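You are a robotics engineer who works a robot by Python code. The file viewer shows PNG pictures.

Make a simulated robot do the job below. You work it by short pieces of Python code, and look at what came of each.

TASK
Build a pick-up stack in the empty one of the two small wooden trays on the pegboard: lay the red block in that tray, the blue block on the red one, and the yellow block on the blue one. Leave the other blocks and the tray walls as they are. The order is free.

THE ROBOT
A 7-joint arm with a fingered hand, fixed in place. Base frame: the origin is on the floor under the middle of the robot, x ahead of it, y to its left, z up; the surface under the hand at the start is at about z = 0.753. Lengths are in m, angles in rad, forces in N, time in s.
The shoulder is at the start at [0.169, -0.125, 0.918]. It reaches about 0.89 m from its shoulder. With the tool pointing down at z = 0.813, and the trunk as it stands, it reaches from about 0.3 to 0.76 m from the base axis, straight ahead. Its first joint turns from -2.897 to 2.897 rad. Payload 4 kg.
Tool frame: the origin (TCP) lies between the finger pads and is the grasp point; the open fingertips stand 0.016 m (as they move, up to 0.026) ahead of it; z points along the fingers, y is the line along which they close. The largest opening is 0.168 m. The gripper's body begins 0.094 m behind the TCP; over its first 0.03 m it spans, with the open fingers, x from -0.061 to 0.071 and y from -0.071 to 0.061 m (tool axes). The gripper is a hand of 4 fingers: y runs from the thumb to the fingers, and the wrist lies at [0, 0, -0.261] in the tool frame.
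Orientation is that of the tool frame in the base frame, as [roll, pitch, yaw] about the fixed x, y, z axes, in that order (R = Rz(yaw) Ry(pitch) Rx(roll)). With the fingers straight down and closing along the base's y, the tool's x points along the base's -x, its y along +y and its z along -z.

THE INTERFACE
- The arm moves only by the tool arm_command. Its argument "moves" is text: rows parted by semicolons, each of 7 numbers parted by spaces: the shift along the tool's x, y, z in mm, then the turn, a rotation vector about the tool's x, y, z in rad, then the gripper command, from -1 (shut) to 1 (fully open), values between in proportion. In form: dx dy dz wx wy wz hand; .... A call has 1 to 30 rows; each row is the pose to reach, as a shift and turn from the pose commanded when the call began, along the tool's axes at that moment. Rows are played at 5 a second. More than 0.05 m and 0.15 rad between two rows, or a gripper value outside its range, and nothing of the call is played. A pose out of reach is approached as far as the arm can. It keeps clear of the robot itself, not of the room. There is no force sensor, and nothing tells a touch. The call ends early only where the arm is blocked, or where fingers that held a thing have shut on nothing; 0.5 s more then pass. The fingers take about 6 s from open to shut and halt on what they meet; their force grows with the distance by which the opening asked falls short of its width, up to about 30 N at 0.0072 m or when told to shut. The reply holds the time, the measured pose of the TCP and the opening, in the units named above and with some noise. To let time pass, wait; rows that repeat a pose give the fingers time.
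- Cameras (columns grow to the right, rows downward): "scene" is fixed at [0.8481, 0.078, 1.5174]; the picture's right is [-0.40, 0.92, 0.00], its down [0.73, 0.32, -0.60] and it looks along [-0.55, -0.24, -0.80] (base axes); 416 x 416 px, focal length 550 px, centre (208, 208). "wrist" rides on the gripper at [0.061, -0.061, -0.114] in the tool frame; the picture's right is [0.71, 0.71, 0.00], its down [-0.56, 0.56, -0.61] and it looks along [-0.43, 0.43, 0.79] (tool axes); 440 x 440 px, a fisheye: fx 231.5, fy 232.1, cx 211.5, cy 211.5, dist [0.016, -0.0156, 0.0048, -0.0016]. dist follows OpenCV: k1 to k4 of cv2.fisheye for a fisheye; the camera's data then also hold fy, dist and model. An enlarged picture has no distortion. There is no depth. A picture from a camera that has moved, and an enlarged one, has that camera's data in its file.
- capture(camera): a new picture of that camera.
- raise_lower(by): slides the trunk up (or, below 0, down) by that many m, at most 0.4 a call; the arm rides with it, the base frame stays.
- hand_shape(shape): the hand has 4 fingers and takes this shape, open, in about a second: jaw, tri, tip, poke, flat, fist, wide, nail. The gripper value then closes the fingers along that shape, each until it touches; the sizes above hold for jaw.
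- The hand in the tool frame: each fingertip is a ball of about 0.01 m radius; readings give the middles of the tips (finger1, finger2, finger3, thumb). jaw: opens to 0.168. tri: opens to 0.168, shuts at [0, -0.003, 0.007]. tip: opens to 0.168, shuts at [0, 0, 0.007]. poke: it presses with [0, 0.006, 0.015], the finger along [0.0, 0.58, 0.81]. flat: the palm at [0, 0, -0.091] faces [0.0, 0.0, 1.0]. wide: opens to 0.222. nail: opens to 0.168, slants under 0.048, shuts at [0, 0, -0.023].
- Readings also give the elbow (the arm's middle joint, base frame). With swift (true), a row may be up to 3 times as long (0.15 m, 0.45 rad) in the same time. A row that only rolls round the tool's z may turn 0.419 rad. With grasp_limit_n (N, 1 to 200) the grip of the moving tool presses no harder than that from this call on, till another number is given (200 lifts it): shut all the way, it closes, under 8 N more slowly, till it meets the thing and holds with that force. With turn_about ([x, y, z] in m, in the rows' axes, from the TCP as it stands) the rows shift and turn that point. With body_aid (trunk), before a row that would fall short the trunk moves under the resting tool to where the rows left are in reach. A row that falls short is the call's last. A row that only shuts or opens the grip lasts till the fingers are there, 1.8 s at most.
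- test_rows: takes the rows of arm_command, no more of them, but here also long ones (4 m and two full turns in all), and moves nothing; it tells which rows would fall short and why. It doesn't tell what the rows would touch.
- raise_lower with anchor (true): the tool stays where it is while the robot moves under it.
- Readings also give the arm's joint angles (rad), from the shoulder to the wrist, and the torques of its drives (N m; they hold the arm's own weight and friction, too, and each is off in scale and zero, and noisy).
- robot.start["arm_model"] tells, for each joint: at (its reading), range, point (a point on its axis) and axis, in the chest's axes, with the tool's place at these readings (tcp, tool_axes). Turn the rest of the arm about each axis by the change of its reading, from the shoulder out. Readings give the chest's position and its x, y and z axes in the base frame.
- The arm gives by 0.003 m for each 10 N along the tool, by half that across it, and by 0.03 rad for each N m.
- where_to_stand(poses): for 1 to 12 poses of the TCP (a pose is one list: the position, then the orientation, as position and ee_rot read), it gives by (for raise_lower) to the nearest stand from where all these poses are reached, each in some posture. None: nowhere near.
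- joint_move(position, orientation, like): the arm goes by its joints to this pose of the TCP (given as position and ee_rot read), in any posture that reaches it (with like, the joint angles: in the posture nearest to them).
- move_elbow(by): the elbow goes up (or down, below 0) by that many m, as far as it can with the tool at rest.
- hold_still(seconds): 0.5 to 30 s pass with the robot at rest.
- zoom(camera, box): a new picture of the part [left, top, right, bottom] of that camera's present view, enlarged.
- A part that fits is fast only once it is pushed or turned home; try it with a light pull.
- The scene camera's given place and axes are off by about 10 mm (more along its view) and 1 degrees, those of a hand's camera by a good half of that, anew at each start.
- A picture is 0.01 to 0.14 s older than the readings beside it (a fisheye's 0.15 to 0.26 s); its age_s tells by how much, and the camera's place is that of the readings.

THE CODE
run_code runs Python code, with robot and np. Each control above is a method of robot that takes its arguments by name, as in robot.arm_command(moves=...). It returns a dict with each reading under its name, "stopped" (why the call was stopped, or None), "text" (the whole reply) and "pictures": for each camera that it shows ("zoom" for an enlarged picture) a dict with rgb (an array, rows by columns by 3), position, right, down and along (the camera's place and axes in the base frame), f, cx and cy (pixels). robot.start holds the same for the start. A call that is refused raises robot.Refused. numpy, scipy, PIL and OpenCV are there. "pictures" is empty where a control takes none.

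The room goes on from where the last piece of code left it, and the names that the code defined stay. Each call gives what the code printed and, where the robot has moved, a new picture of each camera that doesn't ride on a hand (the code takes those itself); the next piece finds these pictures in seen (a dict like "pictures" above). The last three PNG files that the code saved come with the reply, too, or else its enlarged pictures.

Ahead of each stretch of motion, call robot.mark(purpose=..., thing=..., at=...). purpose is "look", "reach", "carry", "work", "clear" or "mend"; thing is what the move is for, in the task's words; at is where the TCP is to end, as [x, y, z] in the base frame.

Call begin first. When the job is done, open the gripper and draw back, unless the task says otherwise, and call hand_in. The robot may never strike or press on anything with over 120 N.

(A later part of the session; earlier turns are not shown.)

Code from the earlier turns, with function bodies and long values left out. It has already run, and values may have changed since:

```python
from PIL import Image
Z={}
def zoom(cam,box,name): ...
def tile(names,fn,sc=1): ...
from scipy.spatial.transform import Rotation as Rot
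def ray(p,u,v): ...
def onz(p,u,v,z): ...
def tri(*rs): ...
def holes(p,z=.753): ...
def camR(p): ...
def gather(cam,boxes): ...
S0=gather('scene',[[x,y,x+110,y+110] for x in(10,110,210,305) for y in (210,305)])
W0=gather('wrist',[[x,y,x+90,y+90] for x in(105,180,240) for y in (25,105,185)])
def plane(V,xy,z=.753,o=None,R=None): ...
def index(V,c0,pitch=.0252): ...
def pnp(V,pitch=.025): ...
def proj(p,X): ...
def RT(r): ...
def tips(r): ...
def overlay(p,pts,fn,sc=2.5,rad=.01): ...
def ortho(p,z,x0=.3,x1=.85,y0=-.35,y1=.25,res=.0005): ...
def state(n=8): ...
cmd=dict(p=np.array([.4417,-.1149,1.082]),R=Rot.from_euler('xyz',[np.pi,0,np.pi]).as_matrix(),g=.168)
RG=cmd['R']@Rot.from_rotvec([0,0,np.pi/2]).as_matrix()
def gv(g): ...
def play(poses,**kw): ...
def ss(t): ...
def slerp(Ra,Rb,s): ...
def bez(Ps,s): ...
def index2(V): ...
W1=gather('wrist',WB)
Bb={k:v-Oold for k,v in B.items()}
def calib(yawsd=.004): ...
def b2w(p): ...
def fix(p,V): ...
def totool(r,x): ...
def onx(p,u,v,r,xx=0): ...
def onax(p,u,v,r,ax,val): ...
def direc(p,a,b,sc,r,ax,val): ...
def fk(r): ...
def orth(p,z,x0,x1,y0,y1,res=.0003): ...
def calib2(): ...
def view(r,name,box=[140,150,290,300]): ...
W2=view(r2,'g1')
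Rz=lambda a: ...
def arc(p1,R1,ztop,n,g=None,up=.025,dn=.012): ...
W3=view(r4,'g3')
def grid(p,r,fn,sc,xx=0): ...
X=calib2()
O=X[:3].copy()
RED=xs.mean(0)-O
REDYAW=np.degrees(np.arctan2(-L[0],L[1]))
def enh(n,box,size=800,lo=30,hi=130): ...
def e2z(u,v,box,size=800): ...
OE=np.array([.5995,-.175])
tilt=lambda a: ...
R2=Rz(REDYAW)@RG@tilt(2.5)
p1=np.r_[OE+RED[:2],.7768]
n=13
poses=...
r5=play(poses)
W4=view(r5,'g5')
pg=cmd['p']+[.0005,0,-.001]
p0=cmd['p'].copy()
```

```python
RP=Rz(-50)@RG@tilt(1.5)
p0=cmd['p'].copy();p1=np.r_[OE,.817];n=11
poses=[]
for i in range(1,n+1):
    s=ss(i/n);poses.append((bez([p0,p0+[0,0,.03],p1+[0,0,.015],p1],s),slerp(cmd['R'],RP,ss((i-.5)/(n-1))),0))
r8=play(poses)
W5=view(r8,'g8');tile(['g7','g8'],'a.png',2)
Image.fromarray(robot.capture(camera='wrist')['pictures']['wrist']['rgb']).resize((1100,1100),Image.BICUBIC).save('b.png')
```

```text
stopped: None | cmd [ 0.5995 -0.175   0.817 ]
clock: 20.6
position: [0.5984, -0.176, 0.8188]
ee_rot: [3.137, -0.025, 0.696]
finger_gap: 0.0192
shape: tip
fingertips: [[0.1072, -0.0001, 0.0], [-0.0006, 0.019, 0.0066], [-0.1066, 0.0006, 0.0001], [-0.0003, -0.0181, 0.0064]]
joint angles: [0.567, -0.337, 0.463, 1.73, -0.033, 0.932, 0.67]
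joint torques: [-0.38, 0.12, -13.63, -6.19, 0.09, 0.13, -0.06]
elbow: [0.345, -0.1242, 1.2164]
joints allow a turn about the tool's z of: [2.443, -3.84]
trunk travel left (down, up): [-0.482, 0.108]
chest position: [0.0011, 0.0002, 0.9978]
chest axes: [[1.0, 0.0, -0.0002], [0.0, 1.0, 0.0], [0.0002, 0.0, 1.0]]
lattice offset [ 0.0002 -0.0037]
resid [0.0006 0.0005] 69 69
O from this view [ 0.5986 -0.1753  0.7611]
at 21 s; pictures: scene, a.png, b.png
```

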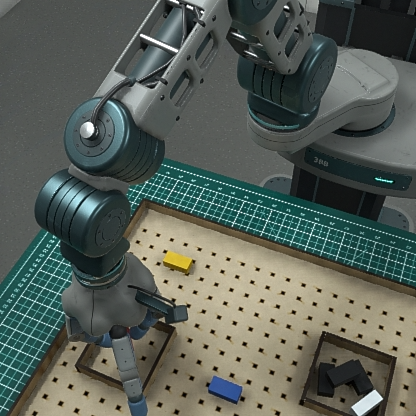

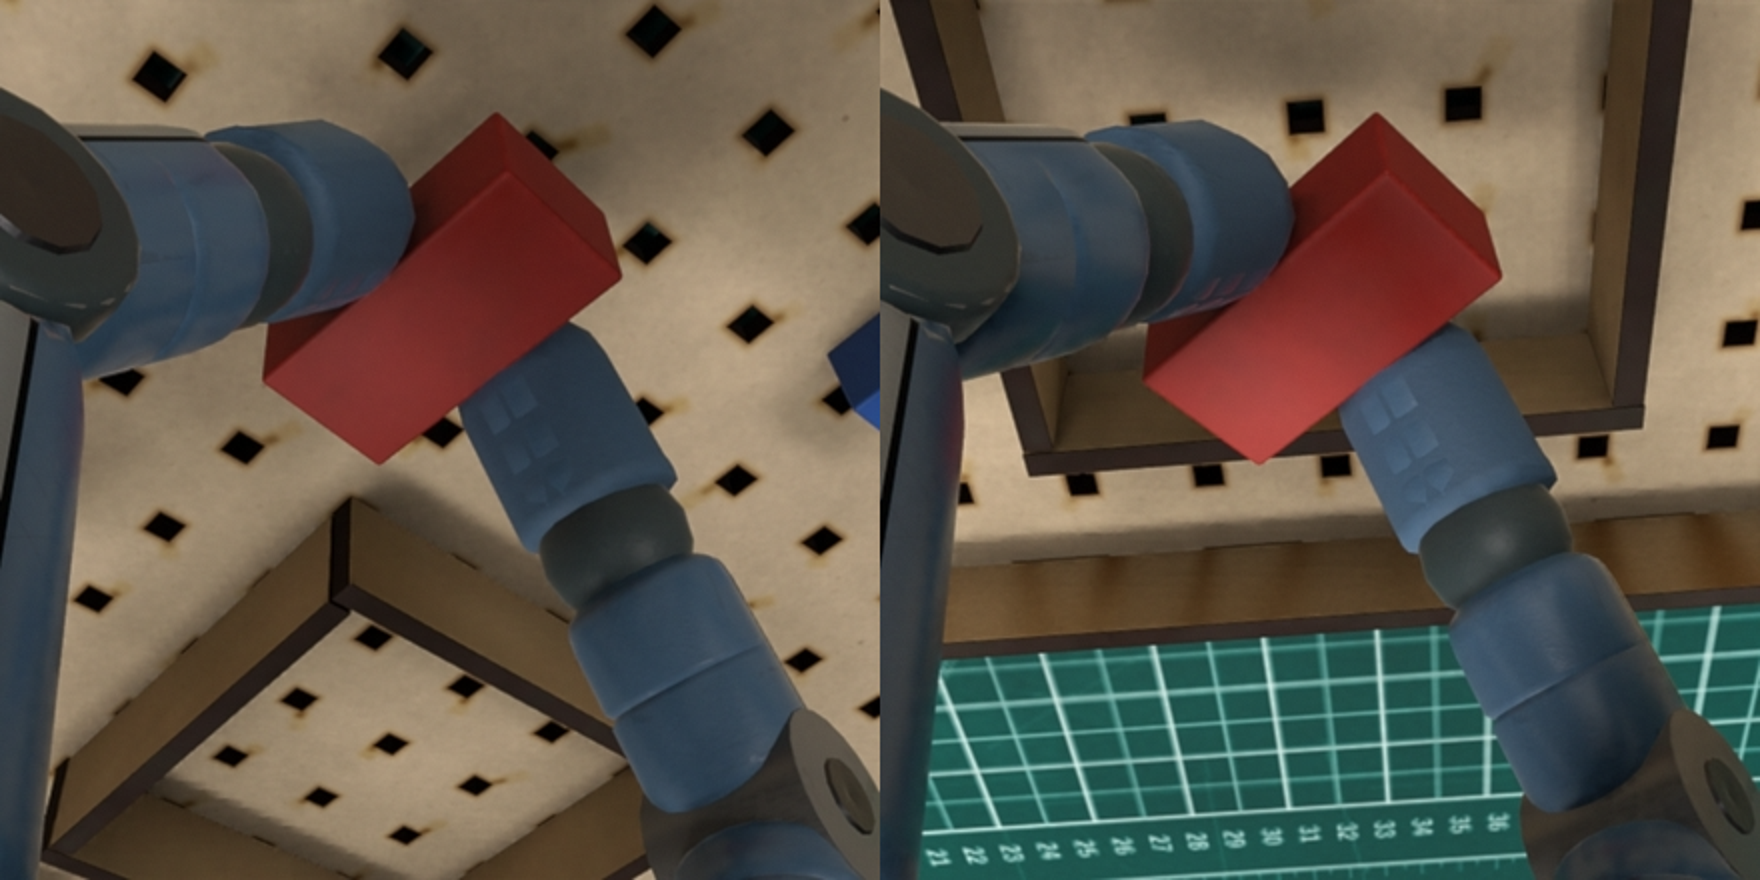

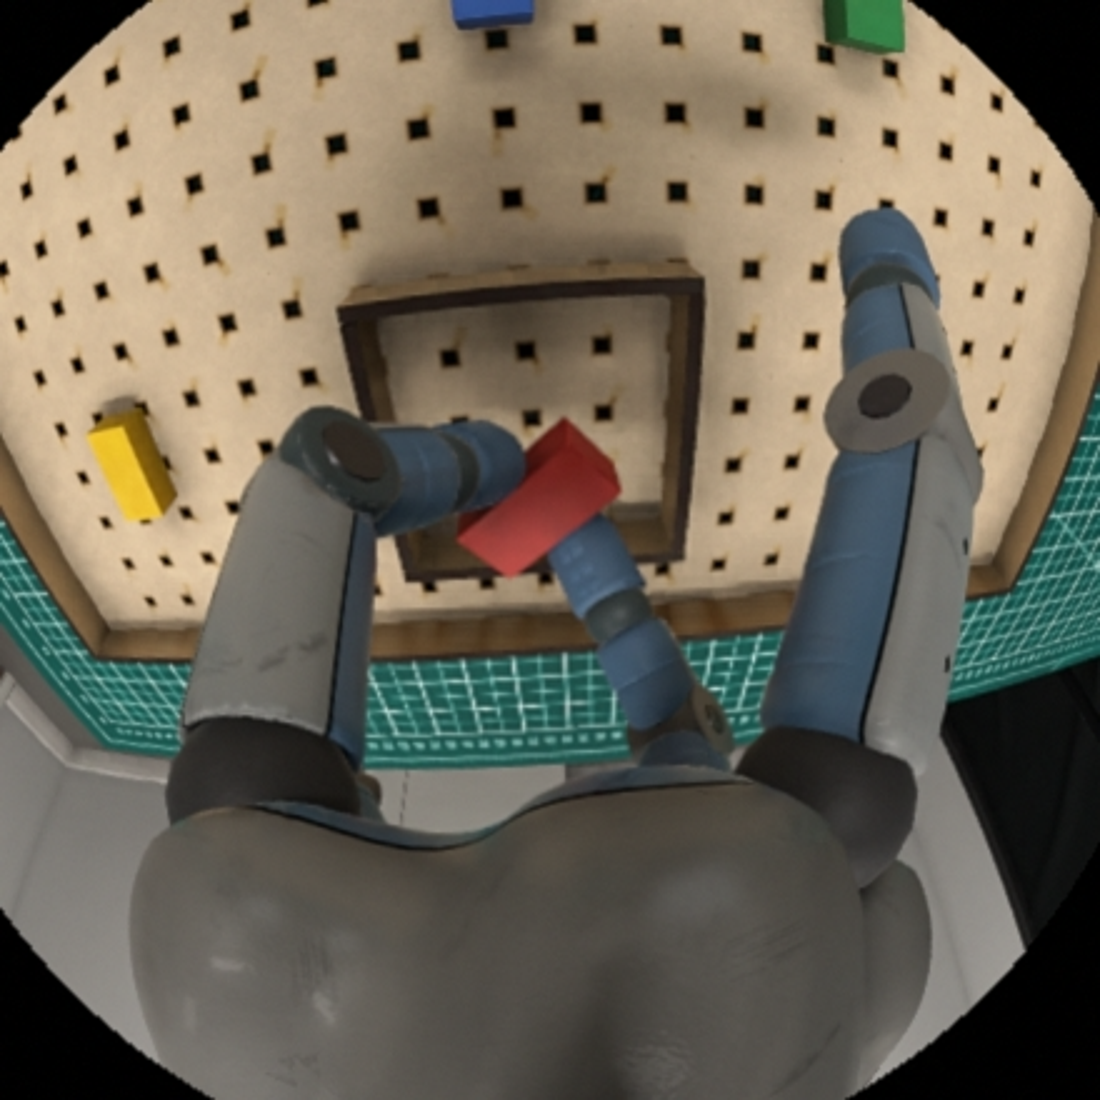

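```python
p0=cmd['p'].copy();p1=np.r_[OE,.7765];n=7
r9=play([(p0+(p1-p0)*ss(i/n),RP,0) for i in range(1,n+1)])
W6=view(r9,'g9');tile(['g8','g9'],'a.png',2)
Image.fromarray(robot.capture(camera='wrist')['pictures']['wrist']['rgb']).resize((1100,1100),Image.BICUBIC).save('b.png')
```

```text
stopped: None | cmd [ 0.5995 -0.175   0.7765]
clock: 22.4
position: [0.5989, -0.1746, 0.7773]
ee_rot: [3.137, -0.025, 0.698]
finger_gap: 0.0192
shape: tip
fingertips: [[0.1072, -0.0001, 0.0], [-0.0006, 0.019, 0.0066], [-0.1066, 0.0006, 0.0001], [-0.0003, -0.0181, 0.0064]]
joint angles: [0.565, -0.333, 0.545, 1.761, -0.028, 0.819, 0.663]
joint torques: [-0.03, 0.45, -14.42, -5.68, -0.03, -0.01, -0.04]
elbow: [0.3599, -0.1263, 1.2023]
joints allow a turn about the tool's z of: [2.443, -3.84]
trunk travel left (down, up): [-0.482, 0.108]
chest position: [0.001, 0.0002, 0.9978]
chest axes: [[1.0, 0.0, -0.0001], [0.0, 1.0, 0.0], [0.0001, 0.0, 1.0]]
code4:15: RuntimeWarning: invalid value encountered in sqrt
  pts=np.c_[us-us.mean(),vs-vs.mean()]@J; ev=np.sqrt(np.linalg.eigvalsh(np.cov(pts.T)))
lattice offset [ 0.0014 -0.0037]
resid [0.0003 0.0004] 37 37
O from this view [ 0.5999 -0.1748  0.7606]
at 22 s; pictures: scene, a.png, b.png
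```

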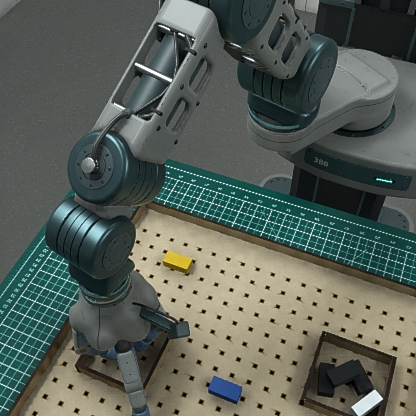

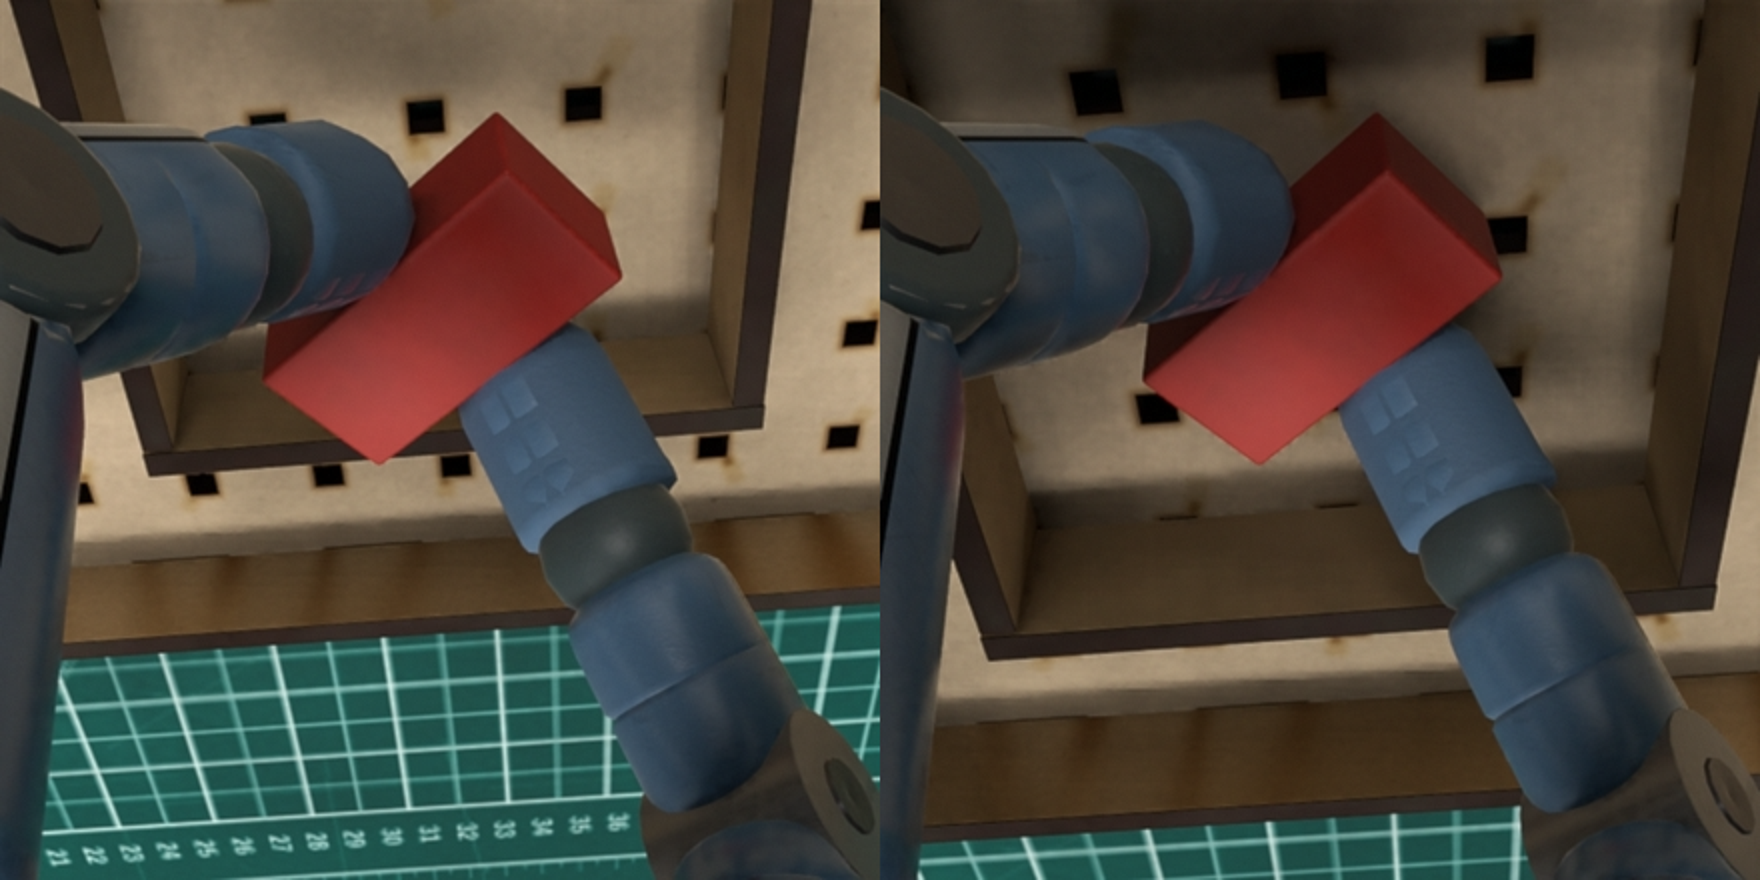

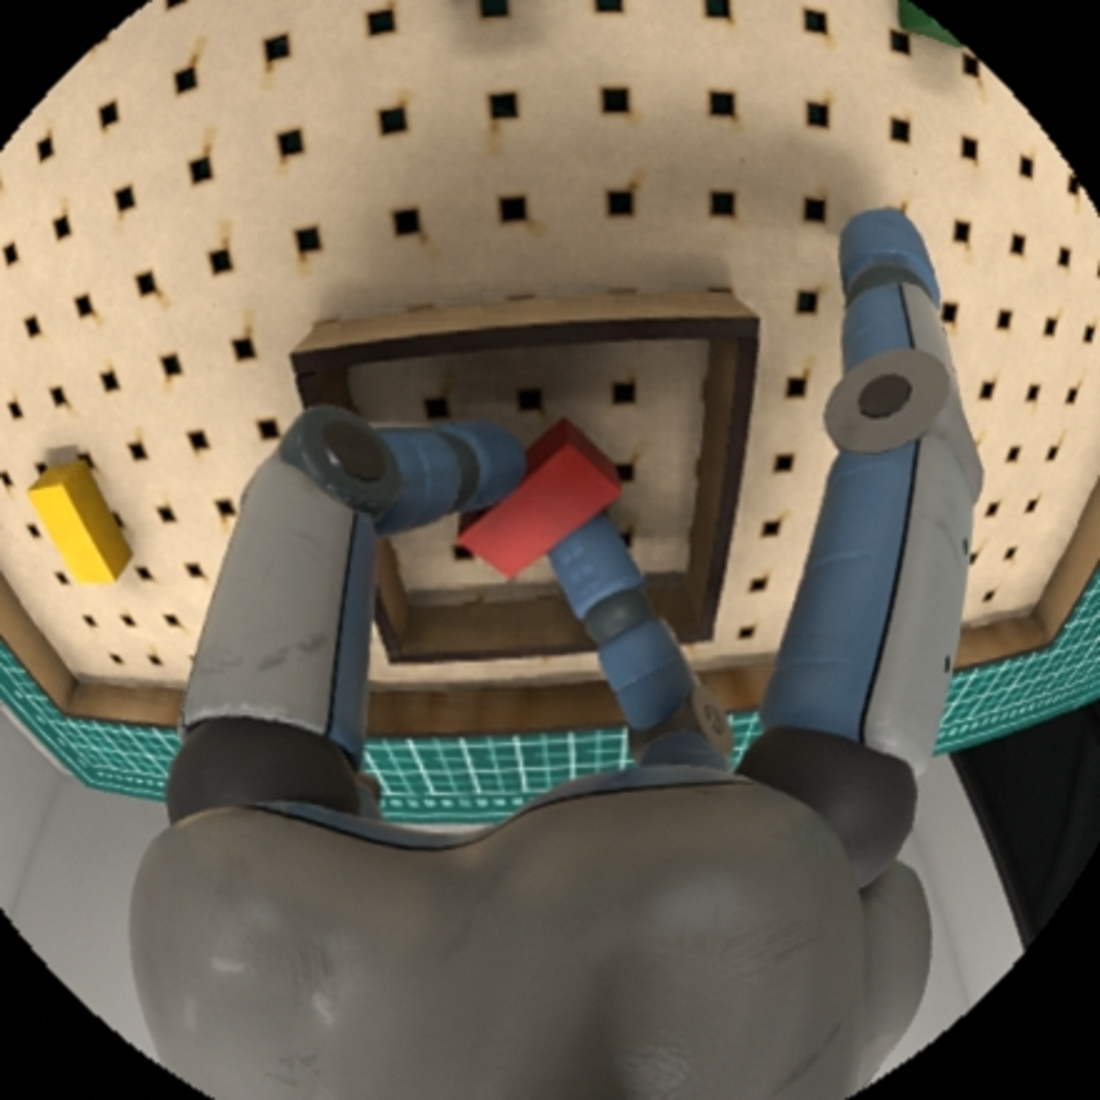

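```python
p0=cmd['p'].copy()
robot.mark(purpose='clear',thing='red block',at=p0.tolist())
r10=play([(p0,RP,.030)])
zoom('wrist',[140,150,290,300],'g10')
assert r10['finger_gap']>.026 and r10['stopped'] is None
RB=RG@tilt(-4.5)
pb=np.r_[OE+Bb['b'][:2]+[0,-.0015],.7762]
robot.mark(purpose='reach',thing='blue block',at=pb.tolist())
r11=play(arc(pb,RB,.832,18,g=.034,up=.028,dn=.028))
W7=view(r11,'g11');tile(['g10','g11'],'a.png',2)
zoom('scene',[70,236,250,416],'sh2');tile(['sh2'],'b.png',2.5)
```

```text
stopped: None | cmd [ 0.5995 -0.175   0.7765]
clock: 23.7
position: [0.5989, -0.1746, 0.7775]
ee_rot: [3.137, -0.025, 0.698]
finger_gap: 0.0298
shape: tip
fingertips: [[0.1222, -0.0008, -0.0112], [-0.0006, 0.0238, 0.007], [-0.1217, 0.0, -0.0107], [0.0, -0.0241, 0.0074]]
joint angles: [0.565, -0.333, 0.543, 1.761, -0.028, 0.819, 0.663]
joint torques: [0.06, 0.32, -14.27, -5.61, -0.02, 0.07, -0.03]
elbow: [0.3606, -0.127, 1.2026]
joints allow a turn about the tool's z of: [2.443, -3.84]
trunk travel left (down, up): [-0.482, 0.108]
chest position: [0.001, 0.0002, 0.9978]
chest axes: [[1.0, 0.0, -0.0001], [0.0, 1.0, 0.0], [0.0001, 0.0, 1.0]]
g10 (440, 440, 3) {'position': array([ 0.604 , -0.0907,  0.8928]), 'right': array([ 0.9959, -0.0882,  0.0204]), 'down': array([-0.0828, -0.7949,  0.601 ]), 'along': array([-0.0368, -0.6002, -0.799 ]), 'f': 623.3, 'cx': 208.7, 'cy': 177.8, 'age_s': 0.232}
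stopped: None | cmd [ 0.5991 -0.0266  0.7762]
clock: 27.7
position: [0.5995, -0.027, 0.7758]
ee_rot: [3.139, 0.08, 1.569]
finger_gap: 0.0331
shape: tip
fingertips: [[0.124, 0.0004, -0.0118], [-0.0002, 0.0264, 0.0064], [-0.1239, 0.0004, -0.0125], [0.0004, -0.0256, 0.0072]]
joint angles: [0.44, -0.627, 0.522, 1.808, 0.115, 0.822, 0.103]
joint torques: [0.65, 0.18, -13.87, -4.85, 0.12, 0.13, 0.0]
elbow: [0.3677, -0.0387, 1.2107]
joints allow a turn about the tool's z of: [3.142, -3.142]
trunk travel left (down, up): [-0.482, 0.108]
chest position: [0.0009, 0.0002, 0.9985]
chest axes: [[1.0, 0.0, 0.0], [0.0, 1.0, 0.0], [0.0, 0.0, 1.0]]
lattice offset [0.0027 0.0011]
resid [0.0015 0.001 ] 84 84
O from this view [ 0.5998 -0.1748  0.7593]
sh2 (416, 416, 3) {'position': array([0.8481, 0.078 , 1.5174]), 'right': array([-0.3978,  0.9175,  0.    ]), 'down': array([ 0.7333,  0.318 , -0.601 ]), 'along': array([-0.5514, -0.2391, -0.7993]), 'f': 1271.5, 'cx': 318.9, 'cy': -64.7, 'age_s': 0.097}
at 28 s; pictures: scene, a.png, b.png
```

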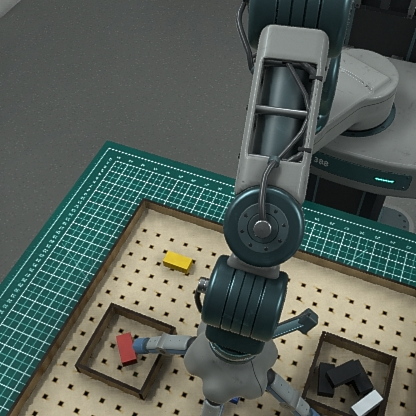

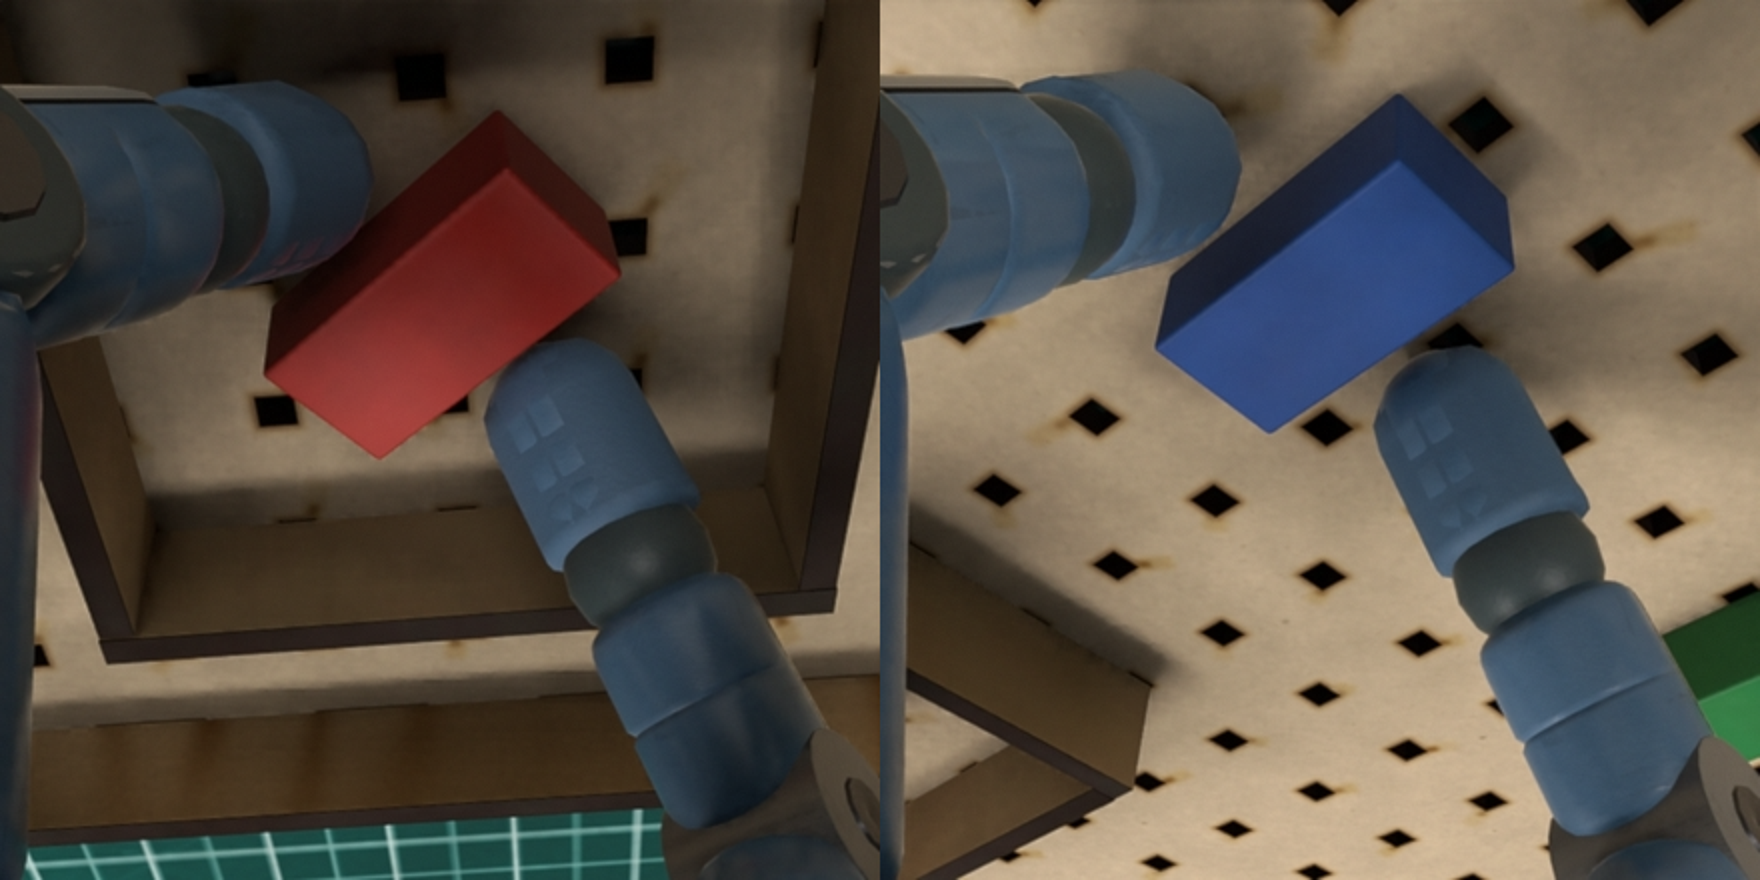

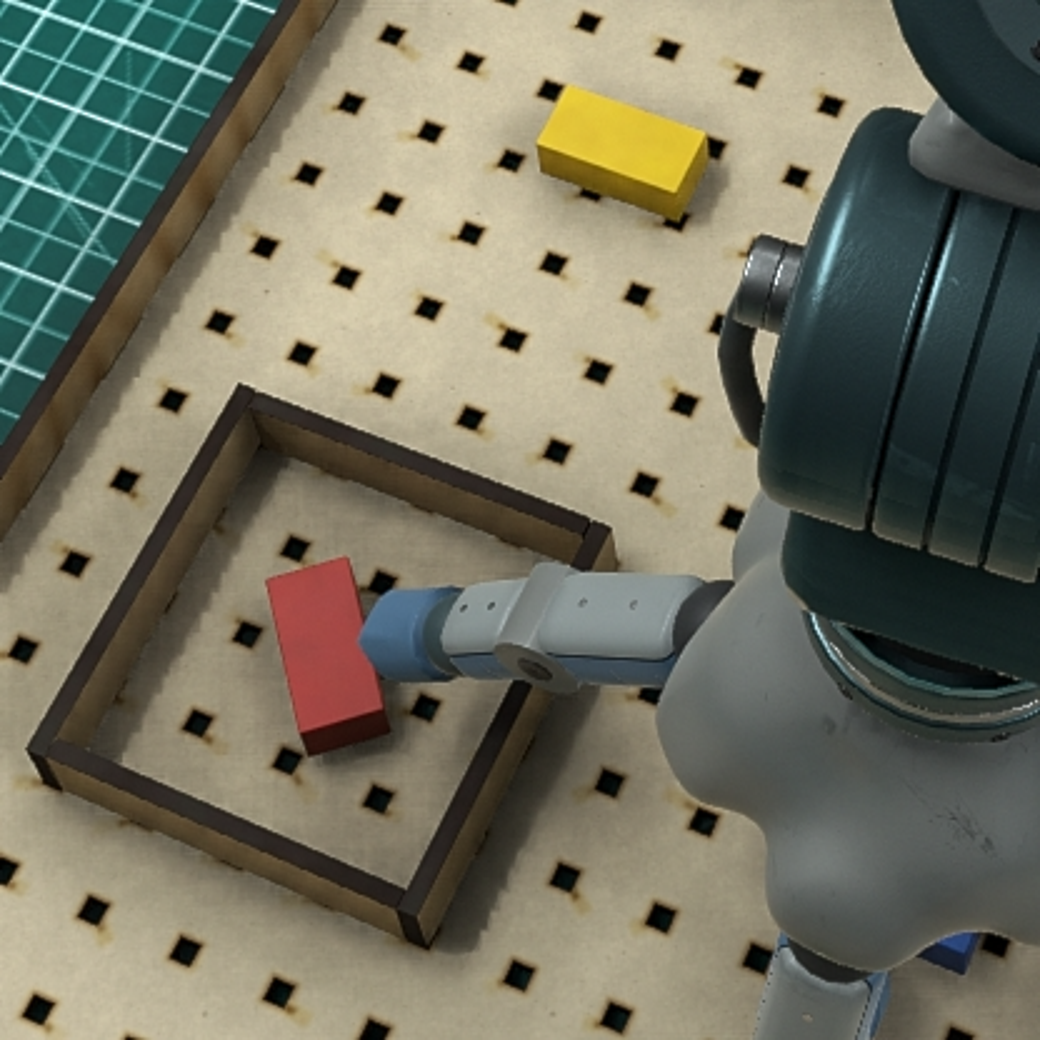

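```python
allv=[W0,W1,W2,W3,W4,W5,W6,W7]
tc=np.mean([RT(V['r']).T@(V['o']-V['r']['position']) for V in allv],0)+X[5:8]
Rc=Rot.from_matrix([RT(V['r']).T@V['Rb'] for V in allv]).mean().as_matrix()
def tcpb(V):
    Rt=V['Rb']@Rc.T;return V['ob']-Rt@tc,Rt
for V in allv: print(tcpb(V)[0],V['r']['position']-tcpb(V)[0])
def blk(p,uvs,sc,h):
    xs=np.array([onz(p,u/sc,v/sc,O[2]+h)-O for u,v in uvs]);L=(xs[0]+xs[1]-xs[2]-xs[3])/2
    print('centre',xs.mean(0),'yaw',np.degrees(np.arctan2(-L[0],L[1])).round(1),'L',np.linalg.norm(L).round(4));return xs.mean(0)
red_c=blk(fix(Z['sh2'],S0),[(384,708),(303,732),(266,580),(347,557)],2.5,.015)
blk(fix(Z['g10'],W6),[(506,169),(622,272),(379,460),(264,376)],2,.015)
bc=blk(fix(Z['g11'],W7),[(1398-880,161),(1515-880,267),(1270-880,434),(1155-880,348)],2,.015)
print('blue in tool',tcpb(W7)[1].T@(bc-tcpb(W7)[0]), 'offset',bc-tcpb(W7)[0])
```

```text
[-0.1583  0.0602  0.3201] [ 0.6    -0.1751  0.7619]
[-0.1083  0.1572  0.0734] [ 0.6002 -0.1752  0.7619]
[-0.1095  0.1507  0.0179] [ 0.6009 -0.1759  0.7601]
[-0.0328  0.046   0.0821] [ 0.6006 -0.1752  0.7609]
[-0.0875  0.114   0.0167] [ 0.5991 -0.1746  0.7601]
[-0.0009  0.0004  0.057 ] [ 0.5993 -0.1764  0.7618]
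[-0.0013 -0.0004  0.0166] [ 0.6002 -0.1742  0.7607]
[-0.0006  0.1477  0.0171] [ 0.6001 -0.1747  0.7587]
centre [-0.0005 -0.0009  0.015 ] yaw -49.2 L 0.0413
centre [-0.0004 -0.0016  0.015 ] yaw -49.6 L 0.042
centre [0.     0.1499 0.015 ] yaw 0.3 L 0.0416
blue in tool [0.0024 0.0007 0.0019] offset [ 0.0007  0.0022 -0.0021]
at 28 s; pictures: none, as the robot has not moved
```

```python
def pick_carry(dz,Rg,Rp,target,ztop,n):
    start=dict(cmd);pg=cmd['p']+dz
    cmd.update(p=pg,g=0);path=arc(target,Rp,ztop,n,up=.028,dn=.008);cmd.update(start)
    return play([(pg,Rg,.029),(pg,Rg,0)]+path,grasp_limit_n=4)
OE=np.array([.600,-.175])
RP2=Rz(-49.5)@RB
tb=np.r_[OE+[-.0005,-.0012]-(Rz(-49.5)@[.0005,.0022,0])[:2],.803]
robot.mark(purpose='carry',thing='blue block',at=[tb[0],tb[1],.791])
r12=pick_carry([0,0,-.001],RB,RP2,tb,.834,19)
if r12['stopped']: cmd.update(p=np.array(r12['position']),R=RT(r12))
W8=view(r12,'g12',[140,130,290,280]);tile(['g12'],'a.png',2.5);print(tcpb(W8)[0])
```

```text
stopped: stopped in row 6: the held thing left the tool; the commanded pose is now the measured one | cmd [ 0.5975 -0.1772  0.803 ]
clock: 28.9
position: [0.5993, -0.0279, 0.7888]
ee_rot: [3.138, 0.078, 1.569]
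finger_gap: 0.0173
shape: tip
fingertips: [[0.1236, 0.0005, -0.0129], [-0.0003, 0.0178, 0.0073], [-0.1239, 0.0004, -0.0125], [0.0003, -0.0183, 0.0059]]
joint angles: [0.438, -0.625, 0.494, 1.803, 0.119, 0.852, 0.098]
joint torques: [-0.33, 0.65, -13.41, -5.77, 0.3, 0.18, -0.05]
elbow: [0.3642, -0.0423, 1.2143]
joints allow a turn about the tool's z of: [3.142, -3.142]
trunk travel left (down, up): [-0.482, 0.108]
chest position: [0.0008, 0.0002, 0.9984]
chest axes: [[1.0, 0.0, 0.0001], [0.0, 1.0, 0.0], [-0.0001, 0.0, 1.0]]
stopped in row 6: the held thing left the tool; the commanded pose is now the measured one
lattice offset [0.0034 0.0001]
resid [0.005  0.0053] 95 100
O from this view [ 0.6005 -0.1754  0.7621]
[-0.0007  0.1477  0.0266]
at 29 s; pictures: scene, a.png
```

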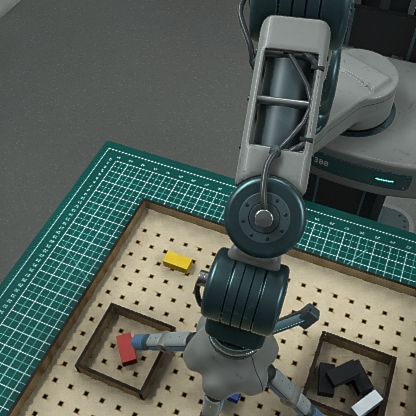

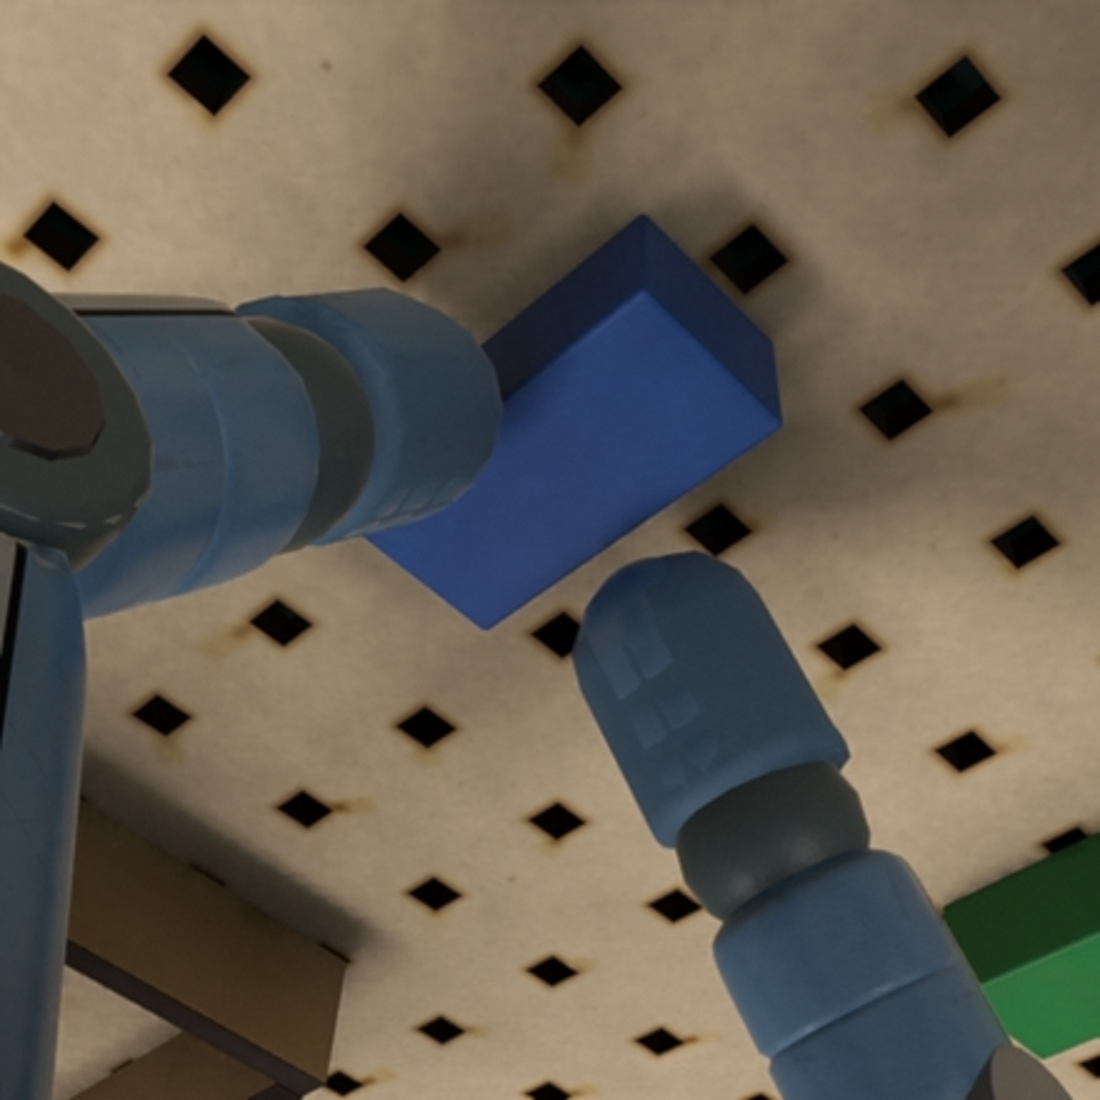

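```python
print(robot.test_rows(moves="0 0 0 0 0 0 -1")['text'])
W8=view(r12,'g12',[140,130,290,280]);tile(['g12'],'a.png',2.5);print(tcpb(W8)[0],Rot.from_matrix(tcpb(W8)[1]).as_euler('xyz'))
print('tcp from camera',W8['o']-RT(r12)@(tc-X[5:8]))
```

```text
every row is in reach
fingertips at the last pose, as now bent (base frame): [[0.6, 0.098, 0.792], [0.615, -0.028, 0.782], [0.599, -0.15, 0.812], [0.583, -0.027, 0.783]]
lattice offset [0.0035 0.0002]
resid [0.0013 0.0009] 102 102
O from this view [ 0.6007 -0.175   0.7616]
[-0.0008  0.1477  0.0269] [3.1378 0.0792 1.57  ]
tcp from camera [ 0.5996 -0.0272  0.7884]
at 29 s; pictures: scene, a.png
```

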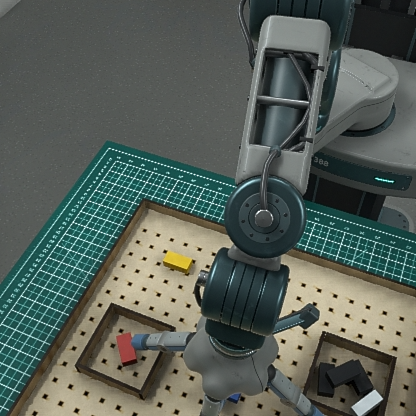

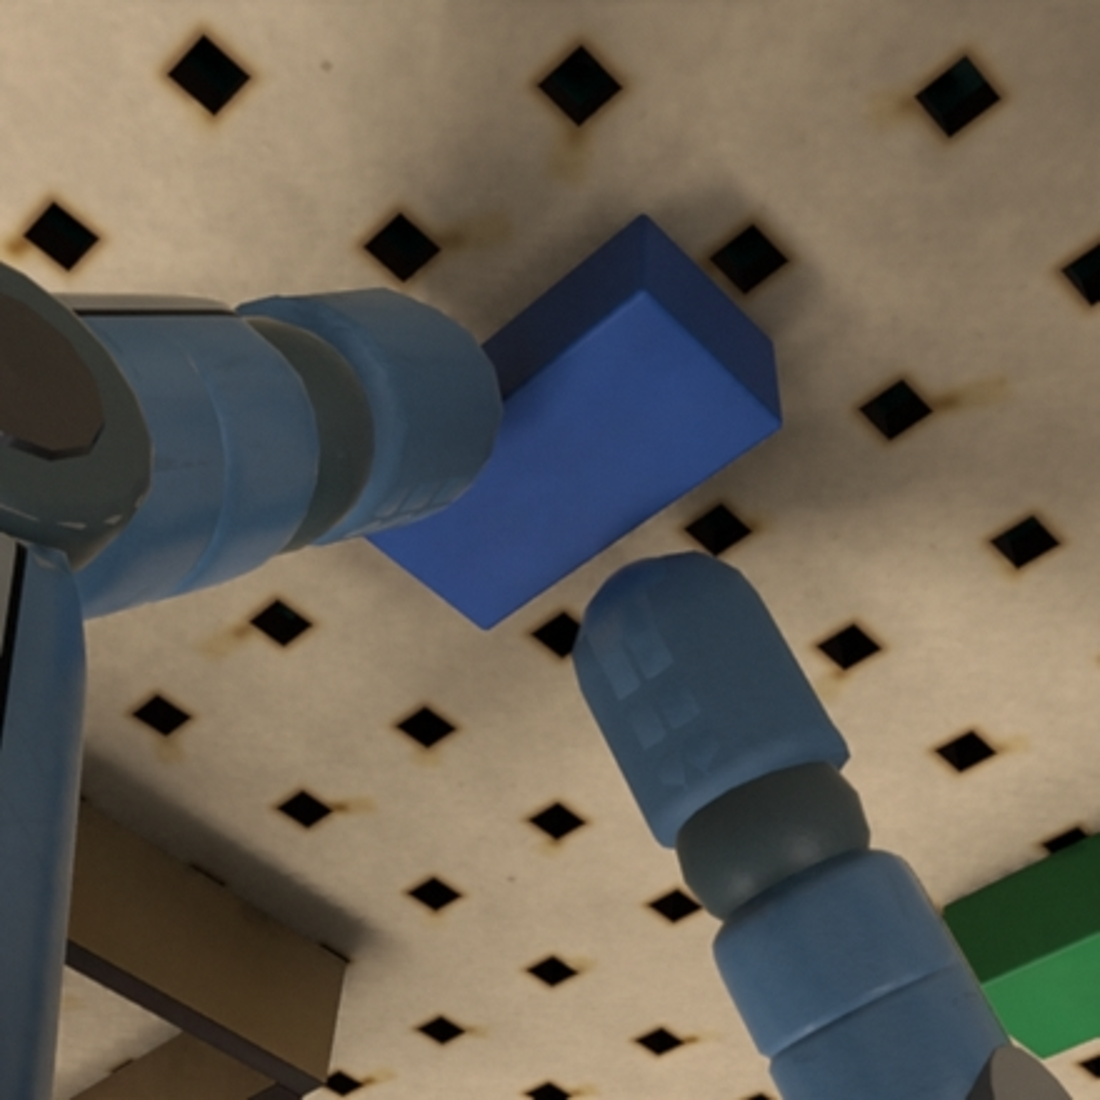

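```python
g=fix(Z['g12'],W8)
xs=np.array([onz(g,u/2.5,v/2.5,O[2]+.015)-O for u,v in[(643,290),(782,424),(485,630)]]);print(xs,(xs[0]+xs[2])/2)
L=xs[1]-xs[2];print('yaw',np.degrees(np.arctan2(-L[0],L[1])))
bc=(xs[0]+xs[2])/2
assert np.linalg.norm(bc[:2]-[0,.15])<.003
p0=cmd['p'].copy();d=np.r_[bc[:2]-[.0003,.0015],.0158]-tcpb(W8)[0];print(d)
robot.mark(purpose='mend',thing='blue block',at=(p0+d).tolist())
r13=play([(p0+d*s,RB,.031) for s in(.01,.03,.08,.35,.75,1)])
W9=view(r13,'g13');tile(['g11','g13'],'a.png',2);print(tcpb(W9)[0],Rot.from_matrix(tcpb(W9)[1]).as_euler('xyz'))
```

```text
[[-0.0113  0.1706  0.015 ]
 [ 0.0091  0.1706  0.015 ]
 [ 0.0089  0.1291  0.015 ]] [-0.0012  0.1498  0.015 ]
yaw -0.28030383542764564
[-0.0006  0.0007 -0.0111]
stopped: None | cmd [ 0.5987 -0.0272  0.7777]
clock: 30.7
position: [0.599, -0.0263, 0.7773]
ee_rot: [3.139, 0.078, 1.569]
finger_gap: 0.0312
shape: tip
fingertips: [[0.1236, 0.0005, -0.0129], [0.0002, 0.0251, 0.0071], [-0.1239, 0.0004, -0.0125], [0.0001, -0.0247, 0.0068]]
joint angles: [0.436, -0.623, 0.518, 1.812, 0.115, 0.822, 0.105]
joint torques: [0.14, 0.34, -13.84, -5.11, 0.11, 0.03, 0.01]
elbow: [0.3692, -0.0413, 1.2088]
joints allow a turn about the tool's z of: [3.142, -3.142]
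trunk travel left (down, up): [-0.482, 0.108]
chest position: [0.001, 0.0002, 0.9984]
chest axes: [[1.0, 0.0, -0.0001], [0.0, 1.0, 0.0], [0.0001, 0.0, 1.0]]
lattice offset [0.0035 0.0008]
resid [0.0013 0.0007] 90 90
O from this view [ 0.6011 -0.1751  0.7599]
[-0.0012  0.1488  0.0179] [3.1395 0.08   1.5696]
at 31 s; pictures: scene, a.png
```

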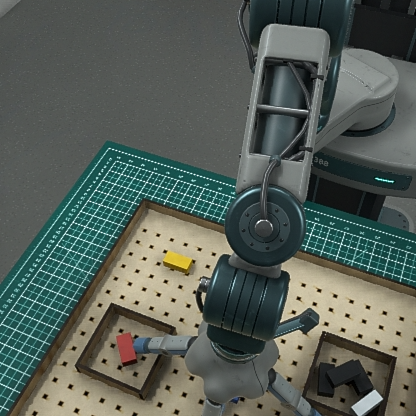

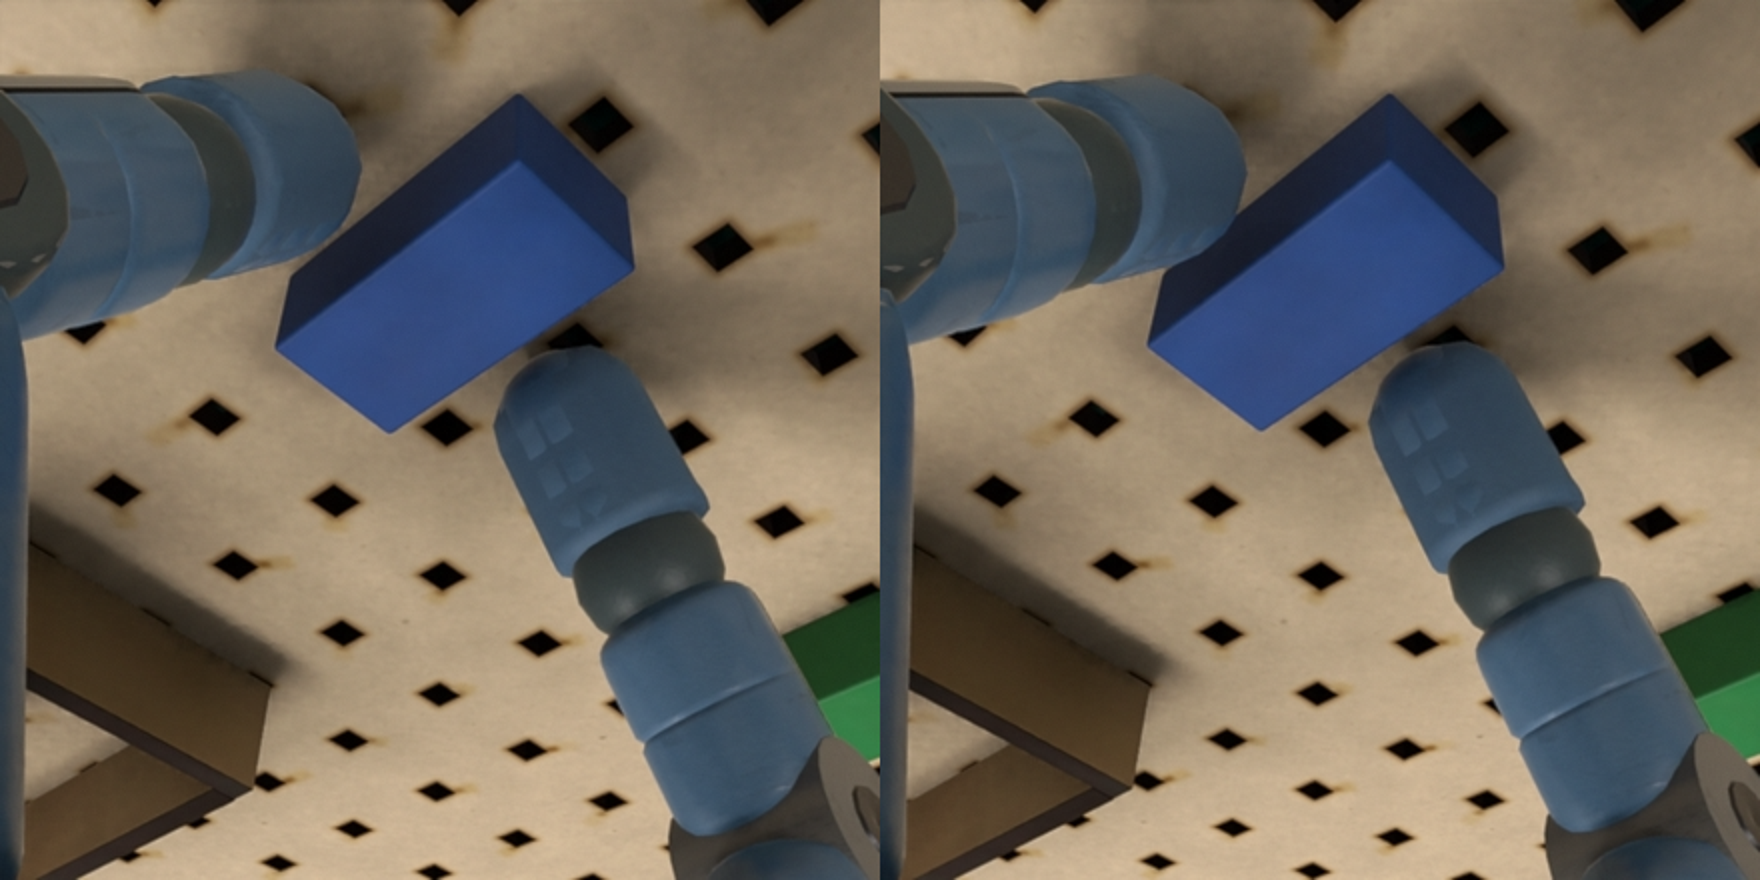

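```python
pg=cmd['p']+[0,-.0007,-.0022]
r14=play([(pg,RB,.031),(pg,RB,0)],grasp_limit_n=4)
zoom('wrist',[140,130,290,280],'g14')
assert r14['stopped'] is None and .018<r14['finger_gap']<.021 and r14['clock']-r13['clock']>1.0
robot.mark(purpose='carry',thing='blue block',at=[tb[0],tb[1],.791])
tb2=tb+[0,-.0008,0]
r15=play(arc(tb2,RP2,.834,19,up=.028,dn=.008))
if r15['stopped']: cmd.update(p=np.array(r15['position']),R=RT(r15))
W10=view(r15,'g15',[140,130,290,280]);tile(['g14','g15'],'a.png',2);print(tcpb(W10)[0])
```

```text
stopped: None | cmd [ 0.5987 -0.0279  0.7755]
clock: 31.9
position: [0.6003, -0.028, 0.7759]
ee_rot: [3.133, 0.077, 1.57]
finger_gap: 0.0217
shape: tip
fingertips: [[0.1174, 0.0001, -0.0066], [-0.0003, 0.0216, 0.0075], [-0.1169, -0.0008, -0.0075], [-0.0001, -0.0217, 0.007]]
joint angles: [0.438, -0.625, 0.518, 1.815, 0.113, 0.813, 0.105]
joint torques: [0.44, 0.44, -12.44, -3.88, 0.24, 0.26, -0.02]
elbow: [0.3694, -0.041, 1.2091]
joints allow a turn about the tool's z of: [3.142, -3.142]
trunk travel left (down, up): [-0.482, 0.108]
chest position: [0.0008, 0.0003, 0.9985]
chest axes: [[1.0, 0.0, 0.0002], [0.0, 1.0, -0.0001], [-0.0002, 0.0001, 1.0]]
g14 (440, 440, 3) {'position': array([0.538 , 0.0434, 0.8858]), 'right': array([ 0.7077,  0.7048, -0.0505]), 'down': array([ 0.5535, -0.5085,  0.6596]), 'along': array([ 0.4392, -0.4947, -0.7499]), 'f': 628.8, 'cx': 208.7, 'cy': 240.1, 'age_s': 0.235}
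Traceback (most recent call last):
  File "code33", line 5, in <module>
    assert r14['stopped'] is None and .018<r14['finger_gap']<.021 and r14['clock']-r13['clock']>1.0
           ^^^^^^^^^^^^^^^^^^^^^^^^^^^^^^^^^^^^^^^^^^^^^^^^^^^^^^^^^^^^^^^^^^^^^^^^^^^^^^^^^^^^^^^^
AssertionError
at 32 s; pictures: scene, 187_zoom.png
```

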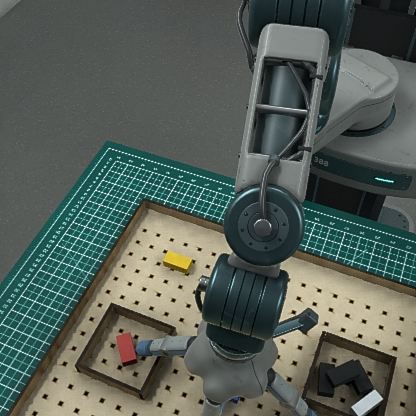

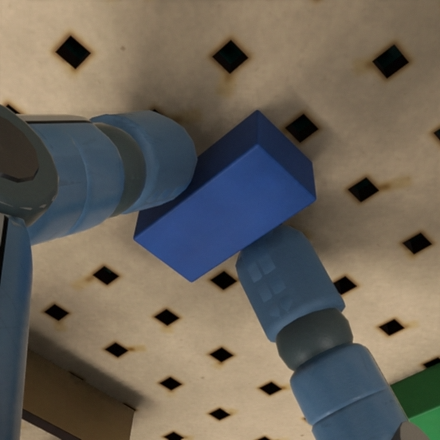

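```python
print(robot.test_rows(moves="0 0 0 0 0 0 -1")['text'])
W10=view(r14,'g15');tile(['g6','g15'],'a.png',2);print(tcpb(W10)[0],Rot.from_matrix(tcpb(W10)[1]).as_euler('xyz'))
zoom('scene',[66,291,186,411],'st2');tile(['st','st2'],'b.png',2)
```

```text
every row is in reach
fingertips at the last pose, as now bent (base frame): [[0.599, 0.09, 0.772], [0.621, -0.028, 0.769], [0.599, -0.143, 0.792], [0.578, -0.028, 0.769]]
lattice offset [0.0038 0.0009]
resid [0.0014 0.0007] 81 81
O from this view [ 0.6004 -0.1747  0.7618]
[-0.001   0.1478  0.0155] [3.1349 0.0786 1.5697]
st2 (416, 416, 3) {'position': array([0.8481, 0.078 , 1.5174]), 'right': array([-0.3978,  0.9175,  0.    ]), 'down': array([ 0.7333,  0.318 , -0.601 ]), 'along': array([-0.5514, -0.2391, -0.7993]), 'f': 1907.3, 'cx': 492.3, 'cy': -287.7, 'age_s': 0.107}
at 32 s; pictures: scene, a.png, b.png
```

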